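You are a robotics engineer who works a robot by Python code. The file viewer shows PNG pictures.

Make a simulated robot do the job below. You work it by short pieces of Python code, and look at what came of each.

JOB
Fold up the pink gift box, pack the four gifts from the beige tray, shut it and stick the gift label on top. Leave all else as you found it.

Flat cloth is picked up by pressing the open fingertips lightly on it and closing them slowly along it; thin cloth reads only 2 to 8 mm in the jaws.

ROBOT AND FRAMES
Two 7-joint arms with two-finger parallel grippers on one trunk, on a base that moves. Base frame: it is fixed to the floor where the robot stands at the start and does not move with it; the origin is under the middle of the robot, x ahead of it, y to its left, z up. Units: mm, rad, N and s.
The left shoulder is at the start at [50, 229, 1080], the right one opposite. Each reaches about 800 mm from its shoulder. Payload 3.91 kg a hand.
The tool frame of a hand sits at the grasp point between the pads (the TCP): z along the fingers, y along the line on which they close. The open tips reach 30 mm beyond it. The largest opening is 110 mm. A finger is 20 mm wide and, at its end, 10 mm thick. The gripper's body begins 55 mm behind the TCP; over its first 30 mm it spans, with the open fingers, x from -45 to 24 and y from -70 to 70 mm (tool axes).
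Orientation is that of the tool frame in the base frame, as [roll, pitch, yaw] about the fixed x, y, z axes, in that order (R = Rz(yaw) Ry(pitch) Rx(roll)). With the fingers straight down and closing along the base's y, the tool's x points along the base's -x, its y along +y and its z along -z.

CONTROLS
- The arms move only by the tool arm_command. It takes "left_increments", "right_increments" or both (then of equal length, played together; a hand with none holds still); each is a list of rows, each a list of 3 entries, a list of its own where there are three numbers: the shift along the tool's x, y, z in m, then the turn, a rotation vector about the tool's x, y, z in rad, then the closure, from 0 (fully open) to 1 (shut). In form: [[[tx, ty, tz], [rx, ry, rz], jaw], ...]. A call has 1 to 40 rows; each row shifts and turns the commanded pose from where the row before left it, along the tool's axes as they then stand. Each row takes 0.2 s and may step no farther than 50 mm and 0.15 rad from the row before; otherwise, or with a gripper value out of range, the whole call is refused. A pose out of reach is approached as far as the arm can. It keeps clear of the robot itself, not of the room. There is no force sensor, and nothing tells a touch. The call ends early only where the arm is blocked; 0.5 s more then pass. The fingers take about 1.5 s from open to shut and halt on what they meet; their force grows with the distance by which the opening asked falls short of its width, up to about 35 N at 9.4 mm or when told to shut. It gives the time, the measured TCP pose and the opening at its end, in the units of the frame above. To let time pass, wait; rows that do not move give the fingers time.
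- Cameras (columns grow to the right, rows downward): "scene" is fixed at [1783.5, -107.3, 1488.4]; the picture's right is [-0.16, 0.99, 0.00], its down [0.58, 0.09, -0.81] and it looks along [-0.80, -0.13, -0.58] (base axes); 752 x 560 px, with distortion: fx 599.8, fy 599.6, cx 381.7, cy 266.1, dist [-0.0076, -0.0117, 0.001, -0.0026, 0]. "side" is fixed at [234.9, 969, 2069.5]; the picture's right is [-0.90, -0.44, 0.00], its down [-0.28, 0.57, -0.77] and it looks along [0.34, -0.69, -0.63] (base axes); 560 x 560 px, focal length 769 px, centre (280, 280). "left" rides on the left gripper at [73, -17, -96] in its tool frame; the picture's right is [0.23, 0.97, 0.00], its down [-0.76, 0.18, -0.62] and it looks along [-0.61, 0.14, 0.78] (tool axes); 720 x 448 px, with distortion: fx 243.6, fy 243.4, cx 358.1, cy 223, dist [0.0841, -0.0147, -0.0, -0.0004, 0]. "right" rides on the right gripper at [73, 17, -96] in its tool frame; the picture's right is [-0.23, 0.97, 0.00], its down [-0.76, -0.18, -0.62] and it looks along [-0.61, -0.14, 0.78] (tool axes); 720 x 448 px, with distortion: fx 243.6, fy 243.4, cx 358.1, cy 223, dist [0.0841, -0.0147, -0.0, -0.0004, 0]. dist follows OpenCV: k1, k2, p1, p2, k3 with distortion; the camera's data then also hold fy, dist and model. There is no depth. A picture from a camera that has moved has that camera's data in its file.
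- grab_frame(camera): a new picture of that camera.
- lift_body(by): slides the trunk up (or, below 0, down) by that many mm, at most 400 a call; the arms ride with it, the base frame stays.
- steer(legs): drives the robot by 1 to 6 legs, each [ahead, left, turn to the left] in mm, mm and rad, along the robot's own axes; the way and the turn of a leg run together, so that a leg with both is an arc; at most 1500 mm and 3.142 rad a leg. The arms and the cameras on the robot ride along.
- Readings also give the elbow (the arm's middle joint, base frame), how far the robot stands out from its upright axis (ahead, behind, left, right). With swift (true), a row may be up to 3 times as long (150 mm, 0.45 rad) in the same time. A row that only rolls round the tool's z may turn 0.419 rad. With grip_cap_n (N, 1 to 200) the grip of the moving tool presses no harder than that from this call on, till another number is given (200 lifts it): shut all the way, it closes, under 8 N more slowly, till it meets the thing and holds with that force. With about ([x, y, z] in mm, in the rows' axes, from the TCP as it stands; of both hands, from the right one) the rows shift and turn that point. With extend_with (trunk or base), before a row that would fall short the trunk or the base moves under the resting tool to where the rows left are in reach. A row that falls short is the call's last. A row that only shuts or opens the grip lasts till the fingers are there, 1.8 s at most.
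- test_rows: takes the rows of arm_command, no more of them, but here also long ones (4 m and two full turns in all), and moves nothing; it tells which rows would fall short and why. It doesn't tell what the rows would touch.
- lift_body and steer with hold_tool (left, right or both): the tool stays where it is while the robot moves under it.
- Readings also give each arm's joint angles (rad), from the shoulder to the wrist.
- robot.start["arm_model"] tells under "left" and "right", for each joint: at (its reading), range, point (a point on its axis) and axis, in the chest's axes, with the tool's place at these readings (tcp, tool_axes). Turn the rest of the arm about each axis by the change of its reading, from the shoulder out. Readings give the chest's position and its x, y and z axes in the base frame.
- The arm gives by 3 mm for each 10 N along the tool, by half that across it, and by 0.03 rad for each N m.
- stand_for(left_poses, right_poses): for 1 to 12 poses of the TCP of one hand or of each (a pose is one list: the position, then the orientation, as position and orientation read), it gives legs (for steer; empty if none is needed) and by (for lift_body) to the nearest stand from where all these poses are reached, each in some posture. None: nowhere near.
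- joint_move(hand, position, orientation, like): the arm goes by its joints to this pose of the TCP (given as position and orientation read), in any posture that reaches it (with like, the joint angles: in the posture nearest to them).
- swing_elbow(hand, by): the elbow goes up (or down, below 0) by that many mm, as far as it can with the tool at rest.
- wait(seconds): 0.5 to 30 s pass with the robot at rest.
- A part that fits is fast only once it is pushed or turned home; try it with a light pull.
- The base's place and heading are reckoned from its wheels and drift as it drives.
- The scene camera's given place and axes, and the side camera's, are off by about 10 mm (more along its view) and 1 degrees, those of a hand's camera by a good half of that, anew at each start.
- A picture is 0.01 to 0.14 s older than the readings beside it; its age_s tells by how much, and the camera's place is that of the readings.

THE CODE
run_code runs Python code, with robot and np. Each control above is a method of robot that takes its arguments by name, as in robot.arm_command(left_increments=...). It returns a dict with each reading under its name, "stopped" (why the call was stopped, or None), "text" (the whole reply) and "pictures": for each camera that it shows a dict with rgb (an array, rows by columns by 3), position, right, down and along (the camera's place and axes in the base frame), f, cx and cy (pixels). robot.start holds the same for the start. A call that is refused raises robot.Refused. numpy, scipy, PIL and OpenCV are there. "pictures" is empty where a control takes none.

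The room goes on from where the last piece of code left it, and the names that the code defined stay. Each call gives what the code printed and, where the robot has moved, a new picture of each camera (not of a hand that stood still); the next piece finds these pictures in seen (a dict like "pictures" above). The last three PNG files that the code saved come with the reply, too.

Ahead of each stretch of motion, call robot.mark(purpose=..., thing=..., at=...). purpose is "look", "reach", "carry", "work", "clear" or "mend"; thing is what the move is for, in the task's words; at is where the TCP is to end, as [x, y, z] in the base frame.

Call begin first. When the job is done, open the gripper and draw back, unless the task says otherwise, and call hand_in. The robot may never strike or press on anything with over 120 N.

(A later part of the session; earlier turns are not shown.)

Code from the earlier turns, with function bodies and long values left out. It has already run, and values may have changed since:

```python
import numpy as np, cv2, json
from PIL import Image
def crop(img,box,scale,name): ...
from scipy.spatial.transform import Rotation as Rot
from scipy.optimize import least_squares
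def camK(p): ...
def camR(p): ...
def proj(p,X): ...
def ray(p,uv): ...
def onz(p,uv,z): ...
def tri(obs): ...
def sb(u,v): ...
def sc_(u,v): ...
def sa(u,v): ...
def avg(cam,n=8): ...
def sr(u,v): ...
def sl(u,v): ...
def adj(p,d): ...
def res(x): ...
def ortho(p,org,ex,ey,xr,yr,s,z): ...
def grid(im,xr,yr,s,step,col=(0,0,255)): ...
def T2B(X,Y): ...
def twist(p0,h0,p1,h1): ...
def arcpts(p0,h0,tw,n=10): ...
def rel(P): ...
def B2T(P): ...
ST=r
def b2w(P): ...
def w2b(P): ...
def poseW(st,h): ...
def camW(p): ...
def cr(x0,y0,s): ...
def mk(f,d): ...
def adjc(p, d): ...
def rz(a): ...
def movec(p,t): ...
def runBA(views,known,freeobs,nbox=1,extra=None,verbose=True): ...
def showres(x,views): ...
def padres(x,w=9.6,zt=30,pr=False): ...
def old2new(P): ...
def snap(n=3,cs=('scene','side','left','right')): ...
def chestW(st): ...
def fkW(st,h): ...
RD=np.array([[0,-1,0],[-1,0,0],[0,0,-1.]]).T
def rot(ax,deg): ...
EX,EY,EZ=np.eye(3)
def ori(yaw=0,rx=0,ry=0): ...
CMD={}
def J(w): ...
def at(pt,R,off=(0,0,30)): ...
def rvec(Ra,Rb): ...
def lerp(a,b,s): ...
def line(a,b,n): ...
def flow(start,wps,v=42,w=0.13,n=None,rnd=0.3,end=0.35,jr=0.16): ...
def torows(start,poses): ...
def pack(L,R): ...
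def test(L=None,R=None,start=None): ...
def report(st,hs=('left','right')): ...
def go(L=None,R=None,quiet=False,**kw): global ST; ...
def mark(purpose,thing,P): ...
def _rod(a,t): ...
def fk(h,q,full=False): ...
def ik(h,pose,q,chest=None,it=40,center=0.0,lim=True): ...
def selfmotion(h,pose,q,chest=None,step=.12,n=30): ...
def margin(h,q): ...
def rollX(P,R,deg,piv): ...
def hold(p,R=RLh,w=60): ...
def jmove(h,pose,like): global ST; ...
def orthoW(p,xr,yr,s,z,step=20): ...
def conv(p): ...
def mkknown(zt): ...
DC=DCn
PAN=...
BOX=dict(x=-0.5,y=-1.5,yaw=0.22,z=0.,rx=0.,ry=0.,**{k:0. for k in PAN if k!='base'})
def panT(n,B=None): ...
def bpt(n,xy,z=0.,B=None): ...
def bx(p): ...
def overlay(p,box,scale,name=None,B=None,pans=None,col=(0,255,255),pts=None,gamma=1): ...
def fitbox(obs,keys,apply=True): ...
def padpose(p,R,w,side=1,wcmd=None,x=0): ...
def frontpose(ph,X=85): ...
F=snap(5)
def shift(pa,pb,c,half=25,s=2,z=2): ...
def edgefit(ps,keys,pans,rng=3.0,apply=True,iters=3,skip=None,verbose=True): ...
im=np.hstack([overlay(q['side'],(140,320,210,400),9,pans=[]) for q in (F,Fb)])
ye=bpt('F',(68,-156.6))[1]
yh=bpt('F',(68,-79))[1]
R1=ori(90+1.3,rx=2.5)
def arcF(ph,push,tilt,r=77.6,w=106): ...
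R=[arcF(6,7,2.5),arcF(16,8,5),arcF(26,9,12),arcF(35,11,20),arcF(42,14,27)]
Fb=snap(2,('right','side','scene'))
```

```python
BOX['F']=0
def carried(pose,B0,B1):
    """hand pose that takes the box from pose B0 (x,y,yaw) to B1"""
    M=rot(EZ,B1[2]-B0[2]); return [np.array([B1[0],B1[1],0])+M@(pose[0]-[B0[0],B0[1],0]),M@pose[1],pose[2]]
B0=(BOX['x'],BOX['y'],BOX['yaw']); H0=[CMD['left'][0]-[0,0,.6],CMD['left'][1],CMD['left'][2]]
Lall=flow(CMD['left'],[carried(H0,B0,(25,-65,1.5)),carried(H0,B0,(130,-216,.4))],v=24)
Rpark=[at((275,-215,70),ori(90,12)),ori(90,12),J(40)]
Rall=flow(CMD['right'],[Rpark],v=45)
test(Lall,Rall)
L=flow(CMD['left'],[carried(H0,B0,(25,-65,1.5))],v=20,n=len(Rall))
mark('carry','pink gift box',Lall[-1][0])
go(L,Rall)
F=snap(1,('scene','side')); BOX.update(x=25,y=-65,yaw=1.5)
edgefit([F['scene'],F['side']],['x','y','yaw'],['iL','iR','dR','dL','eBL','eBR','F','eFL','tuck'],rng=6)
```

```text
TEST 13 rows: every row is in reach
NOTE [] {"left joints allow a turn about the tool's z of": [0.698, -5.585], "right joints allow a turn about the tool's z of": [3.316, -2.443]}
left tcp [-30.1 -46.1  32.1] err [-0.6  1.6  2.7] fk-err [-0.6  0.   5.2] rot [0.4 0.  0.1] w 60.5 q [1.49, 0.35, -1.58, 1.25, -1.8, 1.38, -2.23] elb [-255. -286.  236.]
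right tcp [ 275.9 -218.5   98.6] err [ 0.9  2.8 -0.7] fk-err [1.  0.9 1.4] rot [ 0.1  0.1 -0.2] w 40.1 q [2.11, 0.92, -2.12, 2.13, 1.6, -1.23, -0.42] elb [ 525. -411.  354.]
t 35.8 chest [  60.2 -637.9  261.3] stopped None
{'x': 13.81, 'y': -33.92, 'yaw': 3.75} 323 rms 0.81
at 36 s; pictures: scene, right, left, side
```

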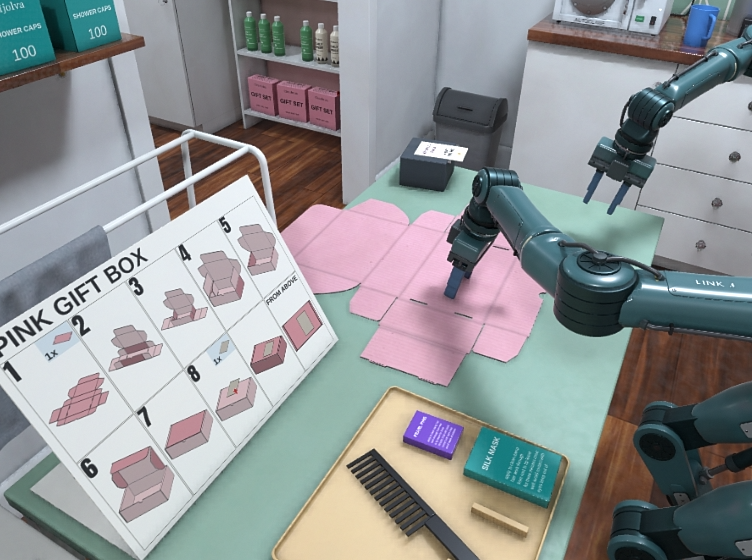

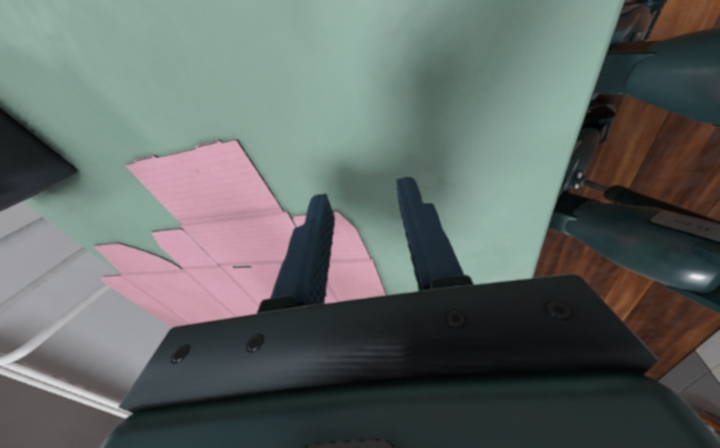

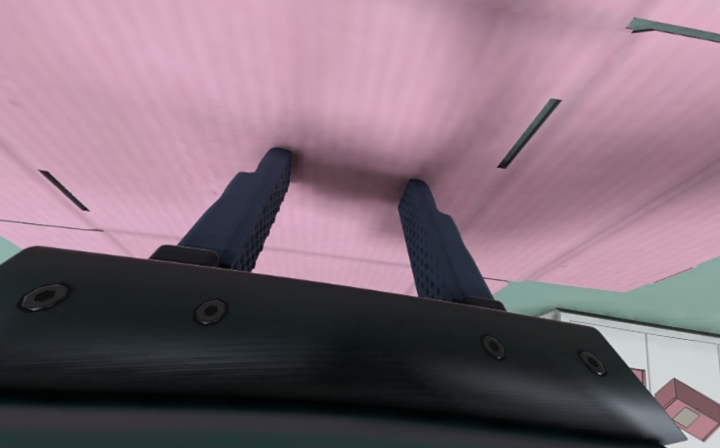

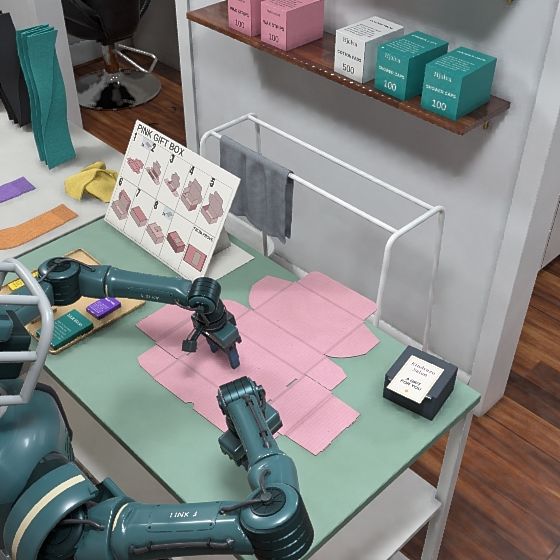

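```python
def hook(B,rel,tilt,z):
    R=rot(EZ,B[2])@ori(0,tilt); p=np.array([B[0],B[1],0])+rot(EZ,B[2])@[rel[0],rel[1],0]; p[2]=z
    return [at(p,R,(9.5,0,30)),R,1.0]
B0=(BOX['x'],BOX['y'],BOX['yaw'])
up=[CMD['left'][0]+[-5,5,20],CMD['left'][1],J(45)]
L=flow(CMD['left'],[up,hook(B0,(-213,89),13,22),hook(B0,(-213,89),13,6)]); 
R=flow(CMD['right'],[hook(B0,(222,85),20,26),hook(B0,(222,85),20,6)])
n=max(len(L),len(R))
L=flow(CMD['left'],[up,hook(B0,(-213,89),13,22),hook(B0,(-213,89),13,6)],n=n); R=flow(CMD['right'],[hook(B0,(222,85),20,26),hook(B0,(222,85),20,6)],n=n)
L+=line(L[-1],hook(B0,(-213,89),13,-2.2),2); R+=line(R[-1],hook(B0,(222,85),20,-2.2),2)
pathB=[(B0[0]+8,B0[1]-25,2),(60,-130,.4),(110,-215,.4)]
L2=flow(L[-1],[hook(b,(-206.5,80.5),t,-2.2) for b,t in zip(pathB,(10,0,0))],v=26,n=12)
R2=flow(R[-1],[hook(b,(222,76),t,-2.2) for b,t in zip(pathB,(17,3,0))],v=26,n=12)
print(len(L2),len(R2))
test(L+L2,R+R2)
mark('reach','pink gift box',L[-1][0])
go(L,R)
F=snap(1); edgefit([F['scene'],F['side']],['x','y','yaw'],['iL','iR','dR','dL','eBL','eBR','F','eFL','tuck'],rng=4)
```

```text
12 12
TEST 28 rows: every row is in reach
NOTE [] {"left joints allow a turn about the tool's z of": [0.175, -5.76], "right joints allow a turn about the tool's z of": [2.618, -3.316]}
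left tcp [-204.4   43.2   31. ] err [ 0.3 -0.3  1.8] fk-err [-0.6  0.2  2. ] rot [ 0.1 -0.1 -0.1] w 0.0 q [1.48, 0.39, -1.52, 0.67, -1.71, 1.3, -2.79] elb [-267. -289.  236.]
right tcp [230.1  64.6  30.7] err [0.2 0.5 1.5] fk-err [0.6 0.  2.3] rot [ 0.1  0.  -0. ] w 0.0 q [1.61, 0.19, -1.97, 0.63, 1.78, -1.04, 0.38] elb [ 332. -277.  260.]
t 39.2 chest [  60.6 -637.1  258.9] stopped None
{'x': 14.04, 'y': -34.24, 'yaw': 3.79} 310 rms 0.58
at 39 s; pictures: scene, right, left, side
```

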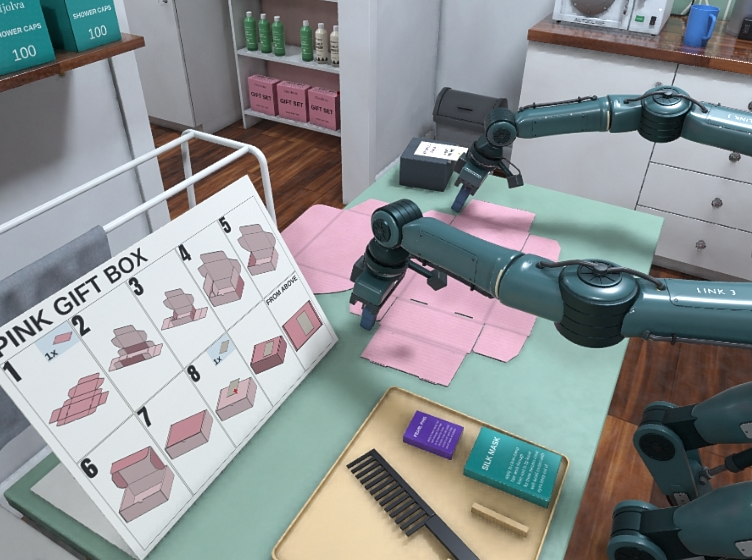

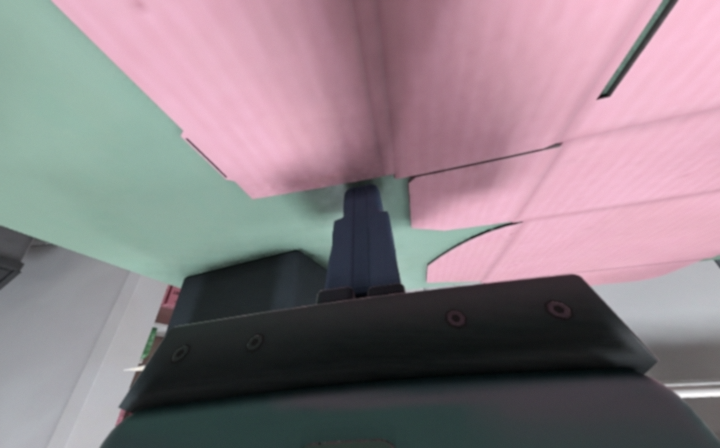

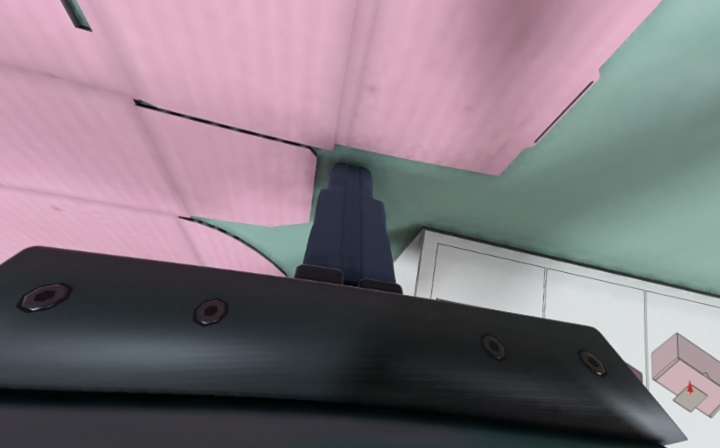

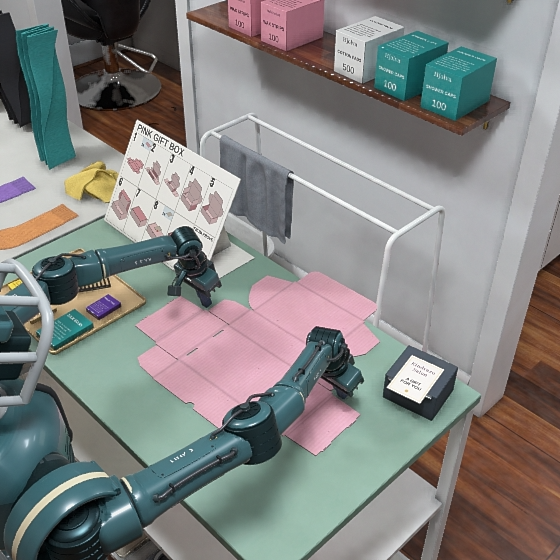

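```python
pathB=[(B0[0]+8,B0[1]-25,2),(60,-130,.4),(110,-215,.4)]
L2=flow(CMD['left'],[hook(b,(-206.5,80.5),t,-1.5) for b,t in zip(pathB,(10,0,0))],v=26,n=12)
R2=flow(CMD['right'],[hook(b,(222,76),t,-1.5) for b,t in zip(pathB,(17,3,0))],v=26,n=12)
mark('carry','pink gift box',L2[-1][0])
go(L2,R2)
F=snap(1); BOX.update(x=110,y=-215,yaw=.4); edgefit([F['scene'],F['side']],['x','y','yaw'],['iL','iR','dR','dL','eBL','eBR','eFL','tuck'],rng=6)
```

```text
NOTE [] {"left joints allow a turn about the tool's z of": [0.698, -5.236], "right joints allow a turn about the tool's z of": [2.443, -3.665]}
left tcp [ -98.4 -126.    28.3] err [-1.2  0.5 -0.2] fk-err [-1.6  1.4  1.6] rot [0.3 0.  0.1] w 0.0 q [1.47, 0.61, -1.55, 1.54, -1.66, 1.53, -2.19] elb [-329. -319.  234.]
right tcp [ 330.5 -127.3   28.4] err [-0.9  0.6 -0.1] fk-err [-2.   0.9  1.6] rot [ 0.2 -0.1 -0.1] w 0.0 q [1.87, 0.76, -2.14, 1.55, 1.8, -1.22, 0.67] elb [ 494. -363.  316.]
t 42.0 chest [  59.4 -636.1  258.6] stopped None
{'x': 112.57, 'y': -212.14, 'yaw': -0.09} 317 rms 0.87
at 42 s; pictures: scene, right, left, side
```

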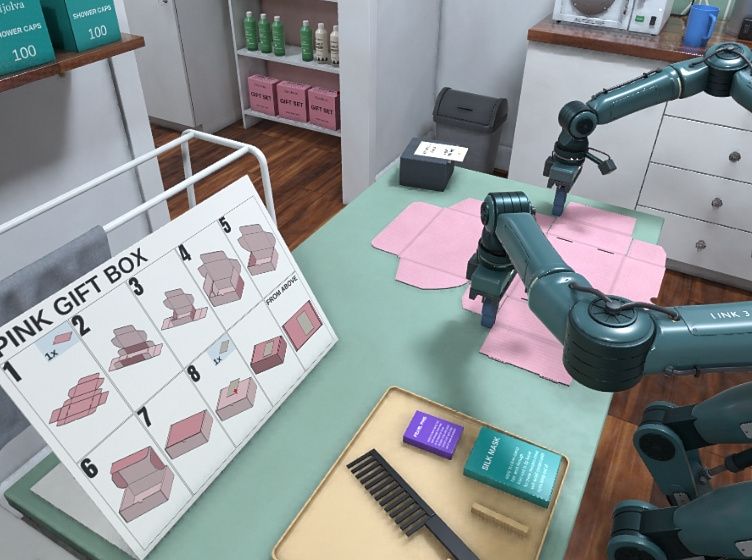

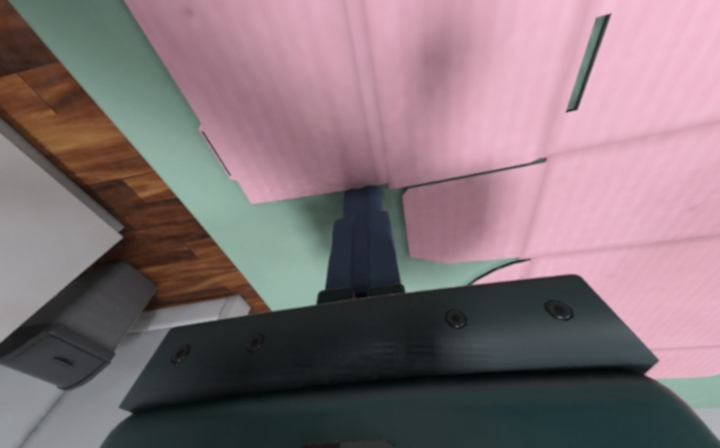

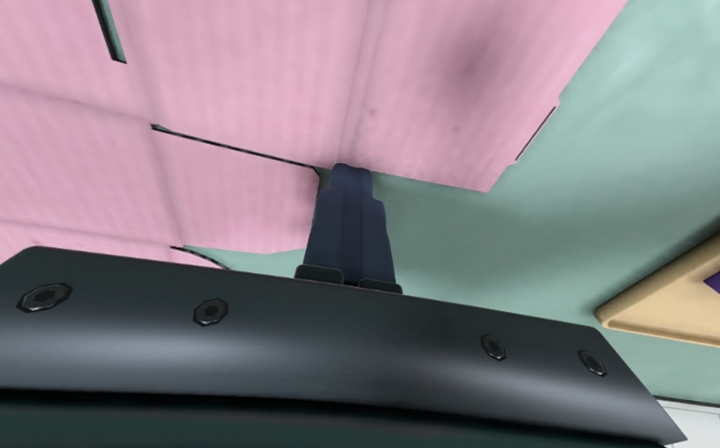

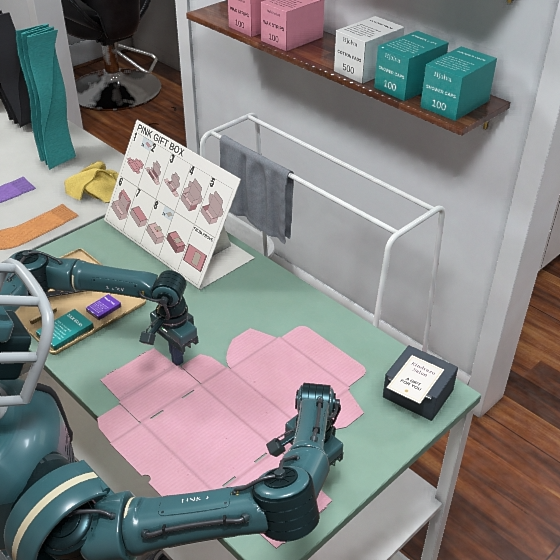

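```python
def forkR(psi,camfar=False):
    # fingers level, pointing to -X and psi degrees toward +Y; closing axis upright
    R=rot(EZ,-psi)@rot(EY,90)@RD
    return R@rot(EZ,180) if camfar else R
BC=np.array([325,-283,1.])
def chk(h,poses,q=None,names=None,chest=None):
    q=np.array(q if q is not None else ST[h+'_joint angles'])
    for i,p in enumerate(poses):
        q,e,el=ik(h,p,q,chest,it=50,center=.1); print(names[i] if names else i,np.round(q,2).tolist(),'e',round(e),'m',round(margin(h,q),2),el.round())
    return q
ps=[]
for a,psi in((0,15),(40,20),(80,30),(120,38)):
    R=forkR(psi); ps.append(rollX(at(BC+(132,-122,0),R),R,-a,BC+(0,-79,0)))
q=chk('right',ps)
for far in(False,True):
    ps=[]
    for a,psi in((0,40),(30,25),(60,5),(90,-10),(120,-20)):
        R=forkR(psi,far); ps.append(rollX(at(BC+(132,255,0),R),R,a,BC+(0,79,0)))
    print('far',far); chk('right',ps,[1.,.8,-1.,.8,2.,-1.,2.5 if far else 0])
```

```text
0 [2.46, 2.34, -2.54, 1.48, 2.51, -1.8, -0.26] e 0 m 0.02 [ 518. -707.   86.]
1 [2.13, 2.16, -2.36, 1.67, 2.57, -1.57, 0.4] e 0 m 0.21 [ 553. -719.  162.]
2 [1.8, 1.91, -2.06, 1.74, 2.51, -1.48, 1.13] e 0 m 0.36 [ 586. -672.  230.]
3 [1.58, 1.52, -1.91, 1.49, 2.5, -1.72, 1.7] e 0 m 0.28 [ 598. -556.  252.]
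far False
0 [0.69, 0.7, -0.28, 0.58, 2.37, -1.34, -0.24] e 0 m 0.49 [ 486. -422.   85.]
1 [1.09, 0.64, -0.23, 0.08, 2.22, -1.91, -0.74] e 23 m 0.05 [ 480. -384.  123.]
2 [1.27, 0.7, -0.51, 0.09, 2.26, -2.01, -1.18] e 27 m 0.0 [ 498. -372.  179.]
3 [2.63, -0.4, -1.67, 0.03, 1.11, -1.75, -3.0] e 903 m 0.0 [ 150. -457.  504.]
4 [2.97, -0.4, -0.87, 0.03, 1.91, -2.01, -3.0] e 993 m 0.0 [ 154. -551.  536.]
far True
0 [0.7, 0.74, -0.41, 0.58, 2.5, -1.31, 2.87] e 0 m 0.13 [ 492. -423.   91.]
1 [1.08, 0.64, -0.3, 0.09, 2.29, -1.9, 2.41] e 23 m 0.05 [ 482. -385.  125.]
2 [1.4, 0.64, -0.6, 0.03, 2.22, -2.01, 1.86] e 46 m 0.0 [ 486. -356.  196.]
3 [2.97, -0.4, -1.06, 0.03, 1.75, -1.41, -3.0] e 913 m 0.0 [ 151. -548.  534.]
4 [2.97, -0.4, -1.41, 0.03, 1.38, -1.5, -3.0] e 913 m 0.0 [ 150. -541.  533.]
at 42 s; pictures: none, as the robot has not moved
```

```python
pathB=[(150,-270,.4),(240,-278,.4),(323,-286,.4)]
L2=flow(CMD['left'],[hook(b,(-206.5,80.5),0,-1.5) for b in pathB],v=26,n=13)
R2=flow(CMD['right'],[hook(b,(222,76),0,-1.5) for b in pathB],v=26,n=13)
for p in R2:
    if p[0][0]>462: p[0]=p[0]-[0,0,min(6,(p[0][0]-462)*.2)]
test(L2,R2)
mark('carry','pink gift box',L2[-1][0])
go(L2,R2)
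F=snap(2); BOX.update(x=325,y=-283,yaw=.0); edgefit([F['scene'],F['side'],F['left']],['x','y','yaw'],['iL','iR','dR','dL','eBL','eBR','tuck'],rng=6)
overlay(F['scene'],(400,140,752,360),4,'a.png')
```

```text
TEST 13 rows: every row is in reach
NOTE [] {"left joints allow a turn about the tool's z of": [1.222, -4.887], "right joints allow a turn about the tool's z of": [2.793, -3.142]}
left tcp [ 116.4 -195.8   30.1] err [0.5 1.6 1.6] fk-err [ 0.7 -0.1 -0.5] rot [0.2 0.3 0.1] w 0.0 q [1.45, 0.09, -1.56, 1.45, -1.69, 1.56, -1.76] elb [-176. -278.  223.]
right tcp [ 544.1 -197.8   21.2] err [-0.3  1.1 -1.3] fk-err [ 0.2 -0.9 -1.8] rot [ 0.1 -0.2  0. ] w 0.0 q [1.9, 1.28, -2.14, 1.53, 1.67, -1.32, 0.2] elb [ 587. -488.  283.]
t 45.2 chest [  60.6 -637.2  259.3] stopped None
{'x': 325.66, 'y': -282.89, 'yaw': 0.07} 208 rms 0.76
at 45 s; pictures: scene, right, left, side, a.png
```

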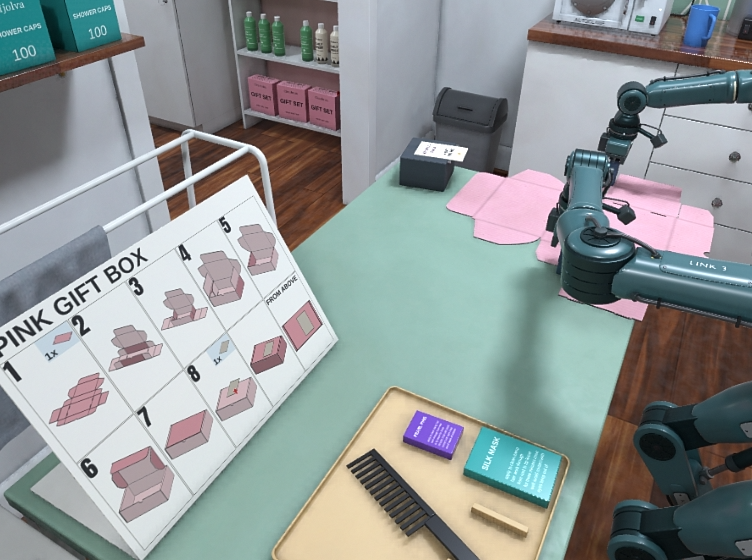

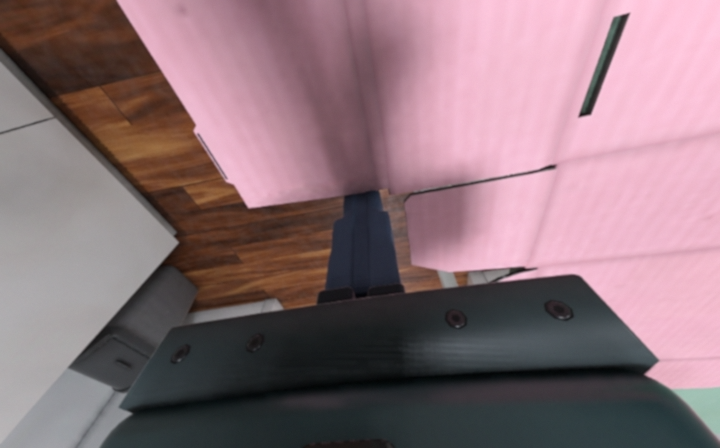

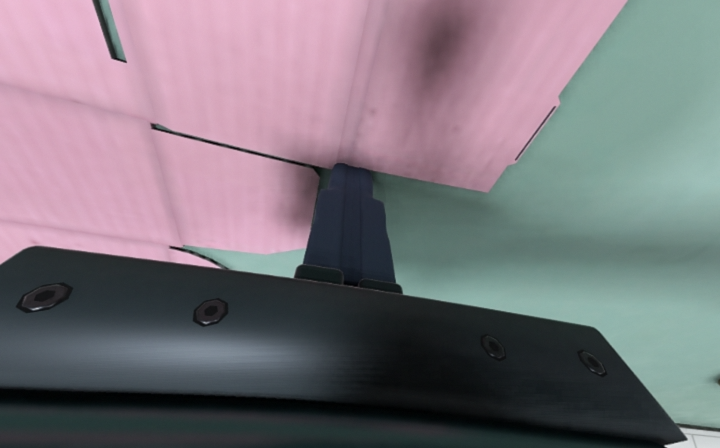

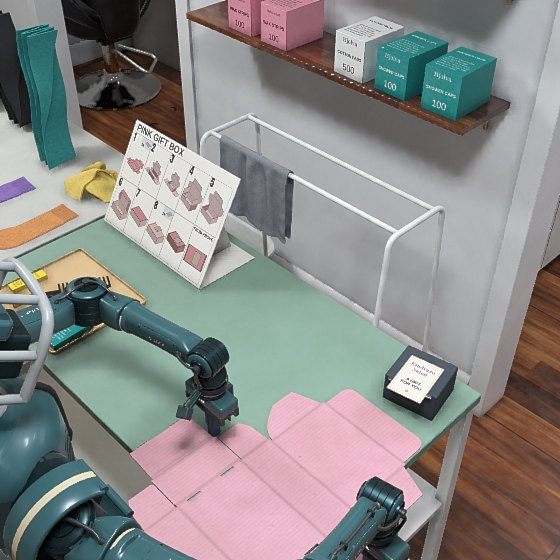

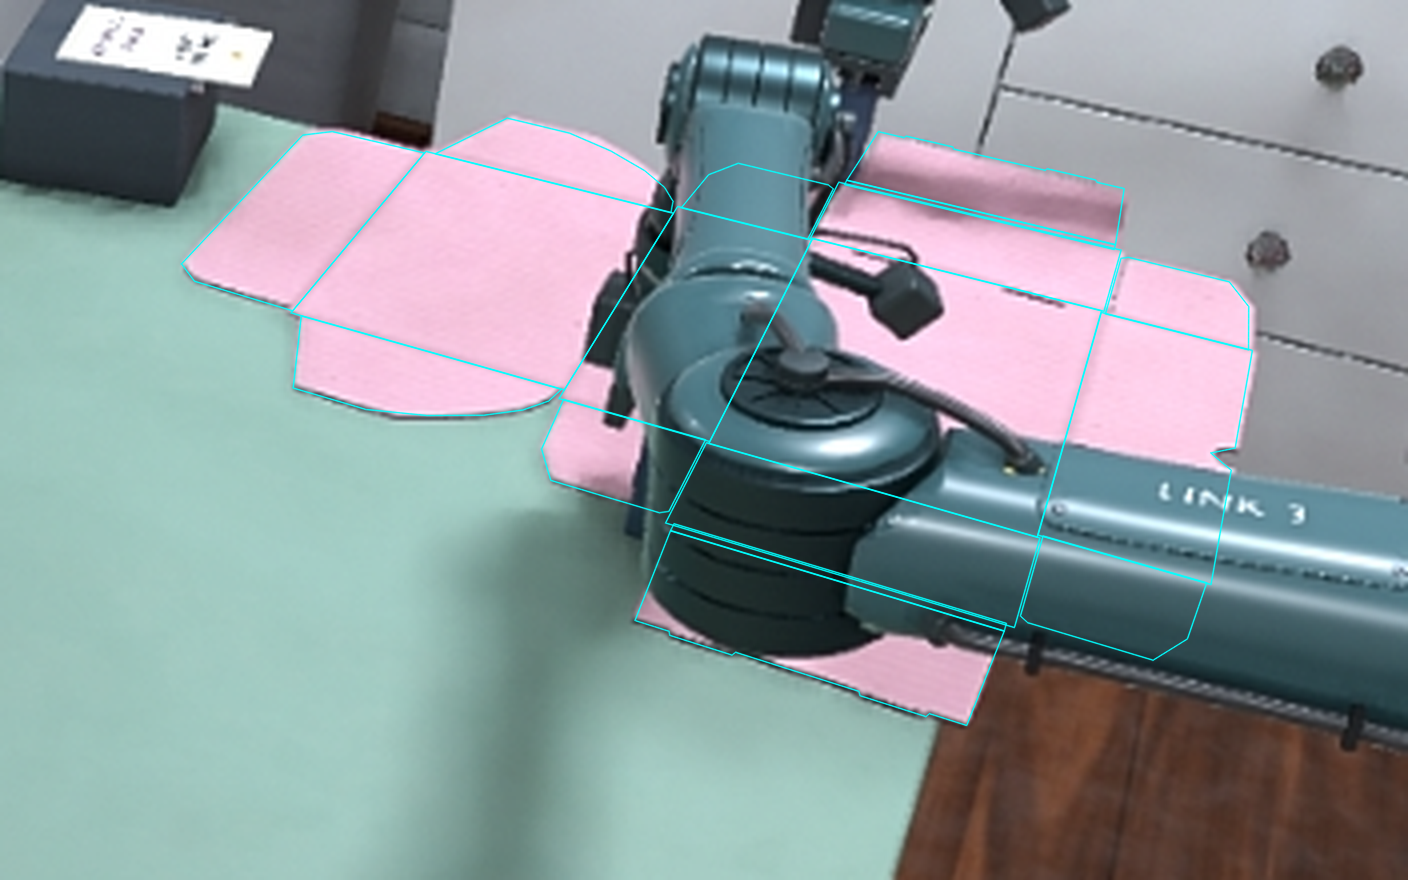

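```python
BC=np.array([325.5,-283,1.])
def backfork(a,psi=None,w=4,tip=(132,245),bc=None,dn=0):
    bc=BC if bc is None else bc
    psi=np.interp(a,[0,40,90,130],[20,10,5,0]) if psi is None else psi
    R=forkR(psi); P,R=rollX(at(bc+(tip[0],tip[1],dn),R),R,a,bc+(0,79,0)); return [P,R,J(w)]
def frontfork(a,psi=None,w=4,tip=(130,-120),dn=0):
    psi=np.interp(a,[0,40,80,120],[15,18,28,38]) if psi is None else psi
    R=forkR(psi); P,R=rollX(at(BC+(tip[0],tip[1],dn),R),R,-a,BC+(0,-79,0)); return [P,R,J(w)]
c0,Rc0=chestW(ST)
for rx,ry in((310,-655),(330,-680)):
    ch=(np.array([rx,ry,c0[2]]),Rc0); print('stand',rx,ry)
    q=chk('right',[backfork(a) for a in(0,30,60,90,120)],[1.,.8,-1.,.8,2.,-1.,0],chest=ch)
    q=chk('right',[frontfork(a) for a in(0,40,80,120)],q,chest=ch)
    Re=ori(0,0,55)
    q=chk('right',[(at(BC+(170,-95,45),Re),Re),(at(BC+(170,95,45),Re),Re),(at(BC+(250,0,0),Re),Re),(at(BC+(150,0,140),RD),RD),(at(BC+(120,0,10),RD),RD)],q,chest=ch)
    Rl=ori(0,0,-35); chk('left',[(at(BC+(-70,-45,0),Rl),Rl),(at(BC+(-70,10,0),Rl),Rl)],chest=ch)
```

```text
stand 310 -655
0 [0.72, 0.46, -0.56, 0.86, 2.33, -1.16, -0.16] e 0 m 0.53 [ 670. -408.   59.]
1 [0.75, 0.45, -0.4, 0.96, 2.27, -1.35, -0.5] e 0 m 0.59 [ 670. -402.   65.]
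2 [0.64, 0.52, -0.27, 1.3, 2.24, -1.39, -0.79] e 0 m 0.62 [ 690. -429.   53.]
3 [0.44, 0.58, -0.12, 1.67, 2.23, -1.39, -1.13] e 0 m 0.62 [ 709. -480.   32.]
4 [0.14, 0.62, 0.06, 1.97, 2.19, -1.39, -1.6] e 0 m 0.54 [ 720. -553.   12.]
0 [-0.71, 0.76, 0.08, 2.16, 2.34, -0.98, -0.24] e 0 m 0.36 [ 753. -738.   77.]
1 [-0.77, 1.01, 0.18, 2.33, 2.27, -0.78, 0.66] e 0 m 0.18 [ 803. -706.  130.]
2 [-0.73, 1.64, 0.21, 2.35, 2.53, -0.55, 1.38] e 0 m 0.16 [ 848. -576.  267.]
3 [-1.12, 2.08, 0.65, 2.01, 2.8, -0.91, 1.89] e 0 m 0.03 [ 806. -456.  314.]
0 [-0.66, 1.39, 0.38, 2.32, 2.17, -0.97, 0.33] e 0 m 0.19 [ 846. -623.  210.]
1 [-1.15, 2.16, 0.79, 1.63, 2.86, -0.89, -0.17] e 35 m 0.0 [ 790. -434.  321.]
2 [-1.03, 1.84, 0.48, 1.8, 2.77, -0.95, -0.32] e 0 m 0.09 [ 837. -522.  291.]
3 [-0.77, 2.43, 0.99, 2.07, 2.09, -1.31, 1.11] e 0 m 0.14 [ 730. -428.  428.]
4 [-1.08, 2.57, 0.91, 2.1, 1.77, -1.05, 1.33] e 1 m 0.0 [ 696. -365.  376.]
0 [1.15, 0.94, -1.41, 2.28, -1.71, 1.0, -1.87] e 0 m 0.23 [-157. -420.  181.]
1 [1.19, 0.87, -1.39, 2.08, -1.59, 1.02, -2.02] e 0 m 0.43 [-142. -402.  183.]
stand 330 -680
0 [0.83, 0.37, -0.58, 0.68, 2.31, -1.19, -0.2] e 0 m 0.55 [ 662. -405.   73.]
1 [0.85, 0.38, -0.44, 0.8, 2.25, -1.36, -0.55] e 0 m 0.61 [ 667. -401.   81.]
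2 [0.73, 0.46, -0.33, 1.19, 2.23, -1.38, -0.82] e 0 m 0.63 [ 693. -431.   63.]
3 [0.53, 0.54, -0.2, 1.58, 2.2, -1.37, -1.15] e 0 m 0.64 [ 717. -481.   38.]
4 [0.24, 0.6, -0.05, 1.91, 2.15, -1.35, -1.6] e 0 m 0.6 [ 733. -552.   14.]
0 [-0.56, 0.8, -0.06, 2.14, 2.33, -0.88, -0.21] e 0 m 0.38 [ 781. -731.   66.]
1 [-0.52, 1.13, -0.08, 2.3, 2.32, -0.63, 0.66] e 0 m 0.21 [ 839. -682.  134.]
2 [0.15, 1.31, -0.5, 2.3, 2.07, -0.74, 1.83] e 0 m 0.21 [ 857. -603.  174.]
3 [0.67, 1.0, -0.8, 1.93, 2.1, -1.34, 2.49] e 0 m 0.51 [ 813. -510.  127.]
0 [0.09, 1.41, -0.35, 2.28, 2.14, -0.92, 0.41] e 0 m 0.24 [ 864. -610.  205.]
1 [0.77, 0.8, -0.62, 1.54, 1.89, -1.4, 0.44] e 0 m 0.6 [ 774. -465.  109.]
2 [0.33, 1.14, -0.45, 1.75, 2.09, -1.29, 0.2] e 0 m 0.72 [ 838. -572.  137.]
3 [1.79, 0.72, -1.49, 1.96, 1.81, -1.71, 1.26] e 0 m 0.29 [ 751. -393.  313.]
4 [1.62, 0.64, -1.72, 1.98, 1.56, -1.45, 1.33] e 0 m 0.53 [ 730. -372.  268.]
0 [1.15, 0.98, -1.38, 2.2, -1.61, 1.01, -2.01] e 0 m 0.31 [-144. -453.  186.]
1 [1.19, 0.89, -1.37, 1.99, -1.51, 1.04, -2.14] e 0 m 0.52 [-126. -431.  185.]
at 45 s; pictures: none, as the robot has not moved
```

```python
def steerW(x,y,hold=None,heading=90.):
    global ST
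    c,Rc=chestW(ST); h0=np.arctan2(Rc[1,0],Rc[0,0]); leg=twist(c[:2],h0,[x,y],np.radians(heading))
    rel={h:(Rc.T@(CMD[h][0]-c),Rc.T@CMD[h][1]) for h in CMD}
    st=robot.steer(legs=[[float(v) for v in leg]],**({'hold_tool':hold} if hold else {})); ST=st; print(leg,st['text'].split('\n')[-1],st['stopped'])
    c,Rc=chestW(st)
    for h in CMD:
        P,R=poseW(st,h); P2,R2=fkW(st,h); print(h,'ride',c+Rc@rel[h][0],'read',P,'fk',P2)
        CMD[h]=[(P+P2)/2,Rot.from_matrix([R,R2]).mean().as_matrix(),CMD[h][2]]
    print('chest',c,np.degrees(np.arctan2(Rc[1,0],Rc[0,0])))
    return st
L=flow(CMD['left'],[[CMD['left'][0]+[-3,3,10],CMD['left'][1],1.],[CMD['left'][0]+[-25,-10,50],ori(0,0,-12),1.]])
R=flow(CMD['right'],[[CMD['right'][0]+[1,4,14],CMD['right'][1],1.],[CMD['right'][0]+[-25,20,60],ori(0,0,12),J(10)]])
mark('clear','pink gift box',L[-1][0])
go(L,R)
mark('reach','back wall of the pink gift box',CMD['right'][0]+[270,-43,0])
steerW(330,-680)
F=snap(3)
overlay(F['left'],(0,0,720,330),2,'a.png');overlay(F['scene'],(400,100,752,360),4,'b.png')
```

```text
NOTE [] {"left joints allow a turn about the tool's z of": [1.222, -4.712], "right joints allow a turn about the tool's z of": [2.967, -3.142]}
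left tcp [  90.2 -206.5   78.3] err [-0.7  1.  -0.2] fk-err [-0.   1.  -0.3] rot [ 0.1 -0.2  0.1] w 0.0 q [1.46, 0.3, -1.43, 1.68, -1.62, 1.48, -1.76] elb [-238. -284.  229.]
right tcp [ 518.  -179.2   84.3] err [-1.4 -0.3  1.8] fk-err [-2.2 -0.4  0.2] rot [ 0.2 -0.   0. ] w 10.1 q [1.93, 1.25, -2.02, 1.42, 1.91, -1.45, 0.12] elb [ 583. -476.  294.]
t 46.3 chest [  60.7 -637.   259.3] stopped None
[-42.09110745492923, -269.39678635225454, 0.0065684908557064325] chest axes: [[-0.3247, -0.9458, 0.0001], [0.9458, -0.3247, 0.0], [0.0, 0.0001, 1.0]] None
left ride [ 350.9 -247.7   80. ] read [ 351.7 -248.    78.8] fk [ 351.1 -246.8   78.9]
right ride [ 779.2 -215.5   84. ] read [ 776.8 -216.8   83.1] fk [ 778.  -216.3   83.1]
chest [ 324.6 -677.6  260.8] 90.12200900020997
at 49 s; pictures: scene, right, left, side, a.png, b.png
```

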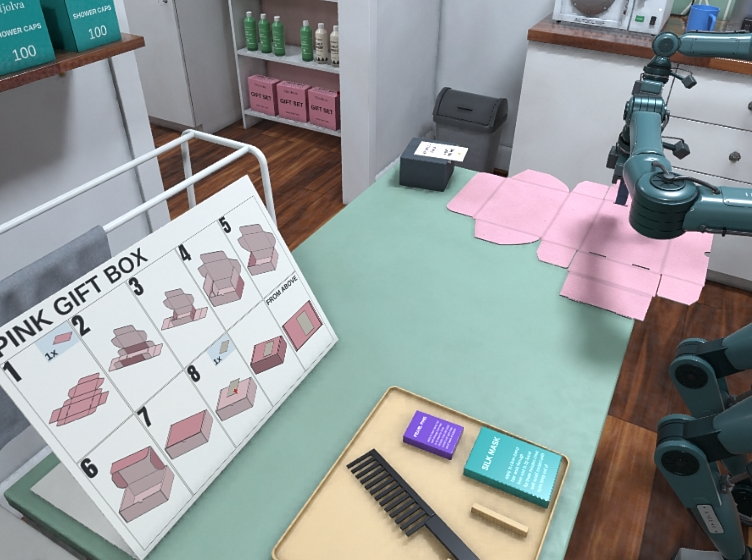

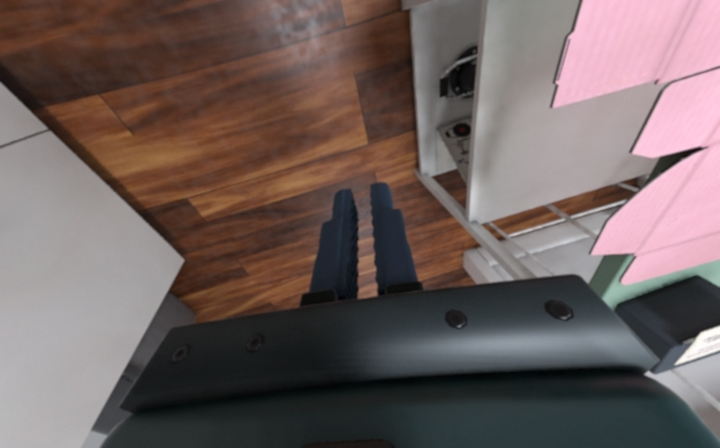

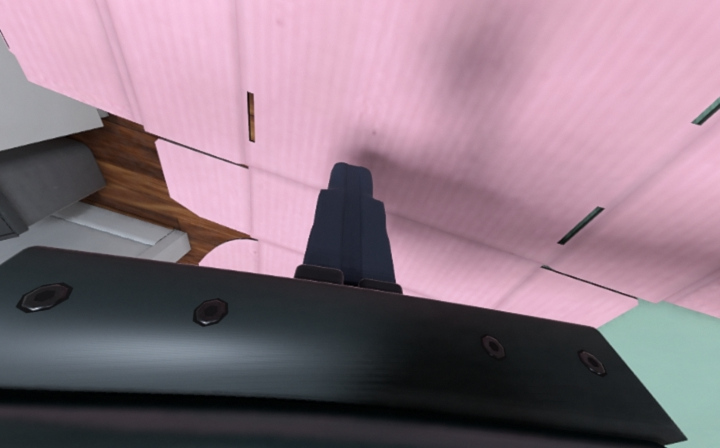

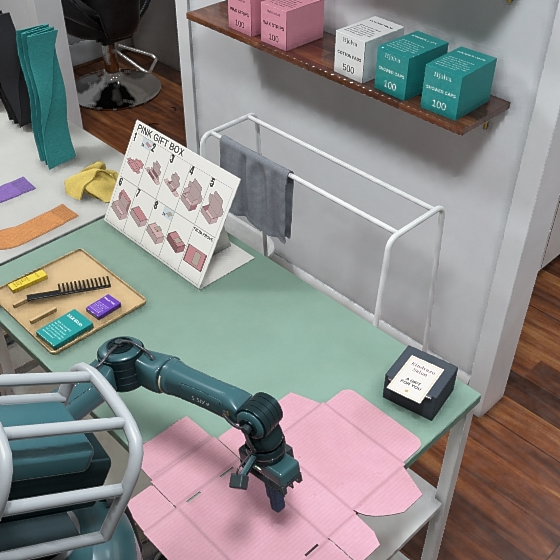

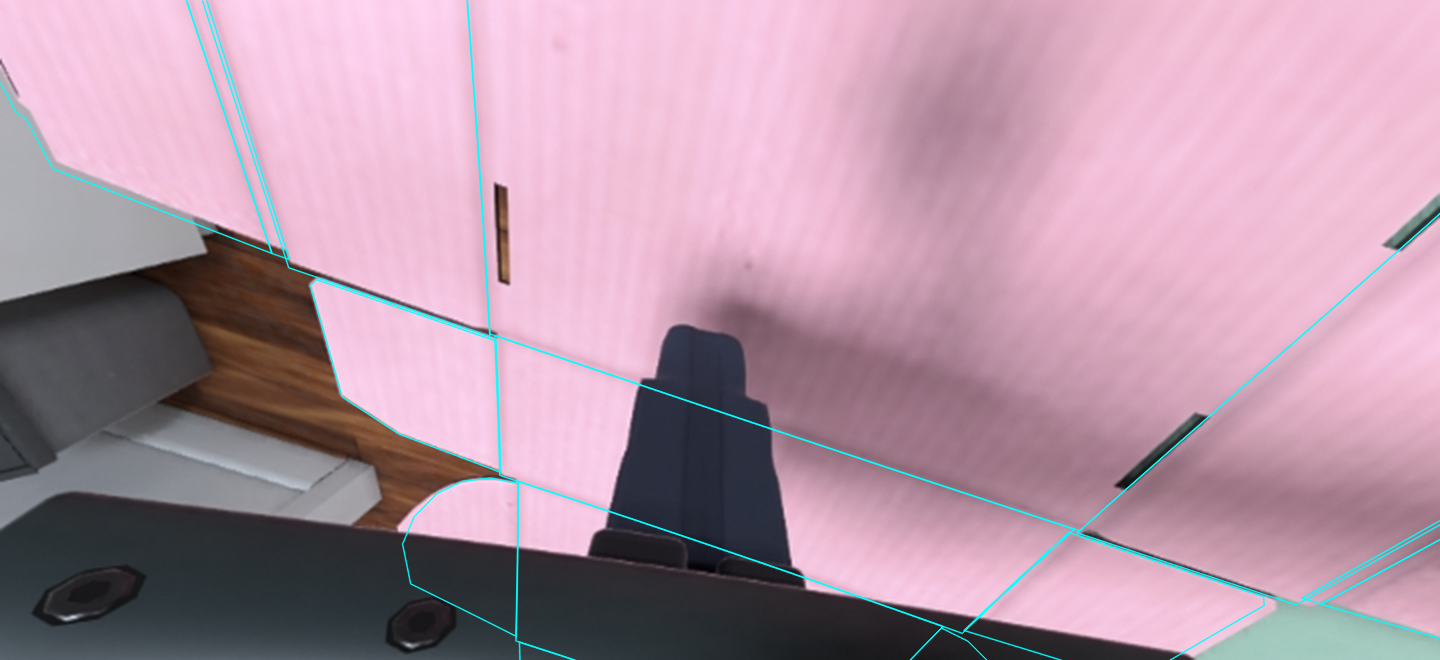

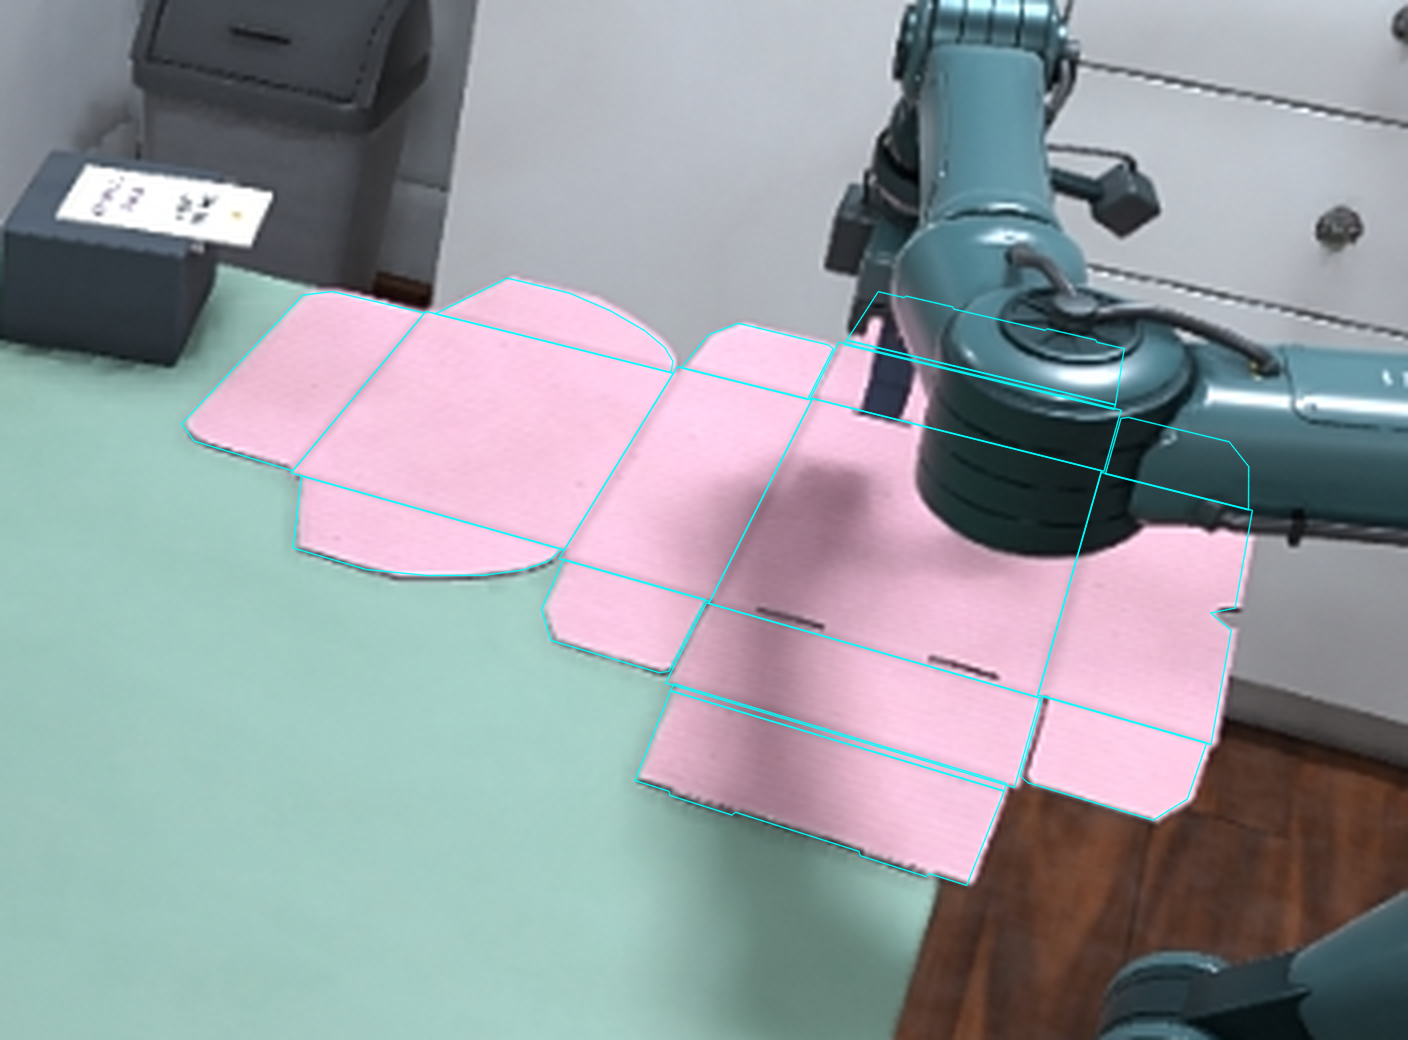

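```python
def fitbox(obs,keys,apply=True,z=1.):
    def res(v):
        B=dict(BOX,**dict(zip(keys,v))); return np.concatenate([proj(p,bpt(n,xy,z,B))[0]-uv for p,n,xy,uv in obs]+[1e-3*(np.array(v)-[BOX[k] for k in keys])])
    s=least_squares(res,[BOX[k] for k in keys],loss='soft_l1'); print({k:round(float(v),1) for k,v in zip(keys,s.x)},'res',s.fun[:2*len(obs)].round(1).tolist())
    if apply: BOX.update({k:float(v) for k,v in zip(keys,s.x)})
BOX['z']=-0.3
edgefit([F['scene'],F['side']],['x','y','yaw'],['iL','dL','eBL','tuck','dR'],rng=4); Bfix=dict(BOX)
g=cr(0,0,2)
fitbox([(F['left'],'base',(116.6,41.8),g(502,233)),(F['left'],'base',(-116.6,41.8),g(1163,451)),(F['left'],'base',(-116.6,-25.4),g(1391,247)),(F['left'],'iR',(283.9,72.6),g(58,162)),
 (F['right'],'iR',(283.9,72.6),(552,106.5)),(F['right'],'eBR',(194.5,138.9),(631,151)),(F['right'],'dR',(180.5,279.9),(589,254))],['x','y','yaw'])
ODO=np.zeros(3); a=np.radians(BOX['yaw']-Bfix['yaw']); t=np.array([BOX['x'],BOX['y'],0])-rz(a)@[Bfix['x'],Bfix['y'],0]; ODO=np.array([t[0],t[1],a]); print(ODO[:2],np.degrees(a))
def snap(n=3,cs=('scene','side','left','right')):
    o={c:adjc(camW(avg(c,n)),DC[c]) for c in cs}
    return {c:(movec(p,ODO) if c in('scene','side') else p) for c,p in o.items()}
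def boxed(pose):
    """pose given in the box's frame (z from the card's mid plane) -> table frame"""
    R,t=panT('base'); return [R@pose[0]+t,R@pose[1],pose[2]]
O3=np.zeros(3)
def bf(a,**k): return boxed(backfork(a,bc=O3,**k))
def holdL(x,y,z,tilt=-35): Rl=ori(0,0,tilt); return boxed([at((x,y,z),Rl,(0,10,30)),Rl,1.])
L=flow(CMD['left'],[holdL(-70,-42,30),holdL(-70,-42,8)],n=14)+[]
L+=line(L[-1],holdL(-70,-42,-3.5),3)
R=flow(CMD['right'],[bf(0,w=30,tip=(235,200),dn=15),bf(0,w=30,tip=(195,222)),bf(0,w=24)])
print(len(R)); test(L,R+[bf(a) for a in range(8,125,8)])
```

```text
{'x': 325.77, 'y': -283.92, 'yaw': 0.1} 199 rms 0.51
{'x': 323.2, 'y': -285.8, 'yaw': 0.2} res [1.2, 2.5, -2.3, 0.2, -0.2, -1.2, -2.4, 0.9, 0.7, -1.2, -0.3, -0.0, 1.3, -1.1]
[-2.9 -2.3] 0.07169033569027838
15
TEST 30 rows: every row is in reach
at 49 s; pictures: scene, side
```

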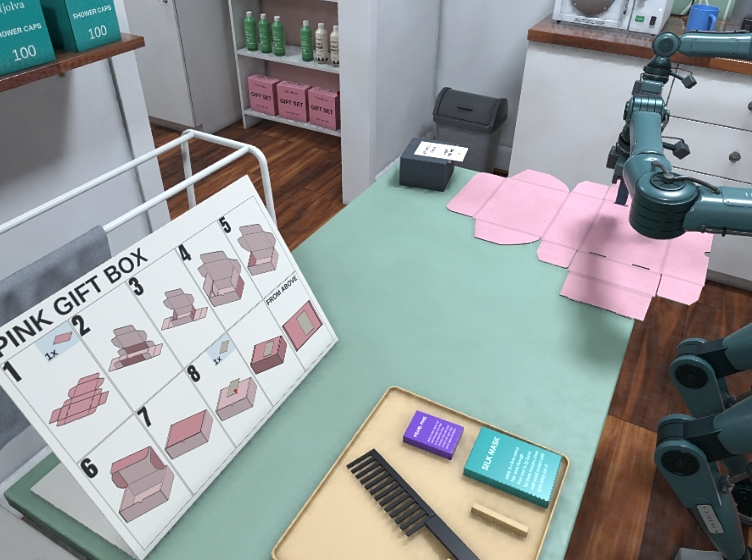

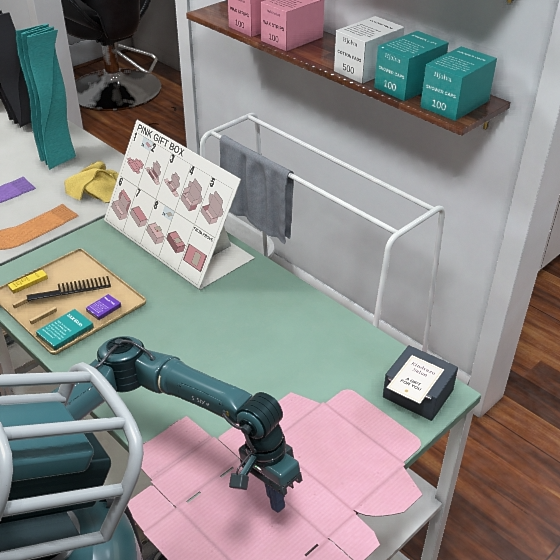

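```python
from matplotlib.path import Path as MPath
```

```text
Traceback (most recent call last):
  File "code40", line 2, in <module>
    from matplotlib.path import Path as MPath
ModuleNotFoundError: No module named 'matplotlib'
at 49 s; pictures: none, as the robot has not moved
```

```python
PS={}
for n in PAN:
    poly=np.array(PAN[n][3],np.float32); lo,hi=poly.min(0),poly.max(0)
    g_=[(a,b) for a in np.arange(lo[0],hi[0],6) for b in np.arange(lo[1],hi[1],6) if cv2.pointPolygonTest(poly,(float(a),float(b)),False)>0]
    e_=np.vstack([np.linspace(a,b,max(2,int(np.linalg.norm(b-a)/3))) for a,b in zip(poly,np.roll(poly,-1,0))])
    q_=np.vstack([e_]+([g_] if g_ else [])); PS[n]=np.c_[q_,np.zeros(len(q_))]
def gparts(h,w):
    s=1 if h=='right' else -1; a=w/2+1.2; e=max(60,a+16)
    return {'f+':((-10,a,6),(10,a+10,30)),'f-':((-10,-a-10,6),(10,-a,30)),'F+':((-12,a,-55),(12,a+15,6)),'F-':((-12,-a-15,-55),(12,-a,6)),
     'rail':((-24,-e,-75),(24,e,-55)),'body':((-24,-56,-112),(24,56,-75)),'motor':((-45,-18,-115),(-24,18,-68)),'cam':((64,s*19-18,-126),(102,s*19+18,-88)),'brk':((35,s*12-10,-140),(70,s*12+10,-112))}
def sdbox(X,lo,hi):
    c=(np.array(lo)+hi)/2; d=np.abs(X-c)-(np.array(hi)-lo)/2; return np.linalg.norm(np.maximum(d,0),axis=1)+np.minimum(d.max(1),0)
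def sdcap(X,a,b,r):
    ab=b-a; t=np.clip((X-a)@ab/(ab@ab),0,1); return np.linalg.norm(X-a-t[:,None]*ab,axis=1)-r
def gdist(h,pose,X,elbow=None,ign=()):
    Xt=(X-pose[0])@pose[1]; o={k:sdbox(Xt,*v).min() for k,v in gparts(h,110*(1-pose[2])).items() if k not in ign}
    rr=np.hypot(Xt[:,0],Xt[:,1])-42; zz=np.abs(Xt[:,2]+150)-40
    o['wrist']=min((np.hypot(np.maximum(rr,0),np.maximum(zz,0))+np.minimum(np.maximum(rr,zz),0)).min(),(np.linalg.norm(Xt-[0,0,-190],axis=1)-52).min())
    if elbow is not None: o['fore']=sdcap(X,pose[0]-190*pose[1][:,2],elbow,42).min()
    k=min(o,key=o.get); return o[k],k
def gpoints(h,pose):
    P=[np.array(np.meshgrid(*[np.linspace(a,b,4) for a,b in zip(*v)])).reshape(3,-1).T for v in gparts(h,110*(1-pose[2])).values()]
    t=np.linspace(0,2*np.pi,12,endpoint=False)
    P+=[np.c_[r*np.cos(t),r*np.sin(t),np.full(12,z)] for r,z in((42,-112),(42,-150),(52,-190),(36,-226))]
    return np.vstack(P)@pose[1].T+pose[0]
TAB=((-700,-346,-30),(441,290,-0.5))
def clear(h,poses,Bs=None,other=None,thr=8,ign=(),step=1,q=None):
    q=np.array(ST[h+'_joint angles'] if q is None else q); out=[]
    for i,p in enumerate(poses):
        q,e,el=ik(h,p,q,it=12)
        if i%step: continue
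        B=dict(BOX,**(Bs[i] if Bs else {})); hits=[]
        for n in PAN:
            R,t=panT(n,B); d,k=gdist(h,p,PS[n]@R.T+t,el,ign.get(n,()) if isinstance(ign,dict) else ())
            if d-1<thr: hits.append(f'{n}/{k}:{d-1:.0f}')
        G=gpoints(h,p); d=sdbox(G-[ODO[0],ODO[1],0],*TAB).min()
        if d<thr: hits.append(f'table:{d:.0f}')
        if other is not None:
            op=other[min(i,len(other)-1)]; d,k=gdist('left' if h=='right' else 'right',op,G)
            if d<thr+8: hits.append(f'other/{k}:{d:.0f}')
        if hits: out.append(f'{i}: '+' '.join(hits))
    print(h,'clearance:','; '.join(out) or 'ok','| q',np.round(q,2).tolist(),el.round())
    return q
angs=list(range(8,129,8))
clear('right',R+[bf(a) for a in angs],[{}]*len(R)+[{'B':a} for a in angs],thr=14,ign={'dR':('f+','f-','F+','F-')})
clear('left',L+[L[-1]]*len(angs),[{}]*len(L)+[{'B':a} for a in angs],thr=14,ign={'base':('f+','f-','F+','F-')})
```

```text
right clearance: 11: iR/cam:7; 12: iR/cam:8; 14: eBR/cam:13 table:13 | q [0.29, 1.1, -0.47, 1.99, 2.64, -0.99, -2.17] [ 826. -567.  124.]
left clearance: 12: table:13; 13: table:9; 14: table:5; 15: table:1; 16: table:-3; 17: table:-3; 18: table:-3; 19: table:-3; 20: table:-3; 21: table:-3; 22: table:-3; 23: table:-3; 24: table:-3; 25: table:-3; 26: table:-3; 27: table:-3; 28: table:-3; 29: table:-3; 30: dL/wrist:-6 table:-3; 31: lid/body:8 dL/wrist:-30 table:-3; 32: lid/body:-10 dL/wrist:-39 table:-3 | q [1.11, 0.93, -1.34, 2.2, -1.65, 1.04, -1.96] [-141. -446.  175.]
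at 49 s; pictures: none, as the robot has not moved
```

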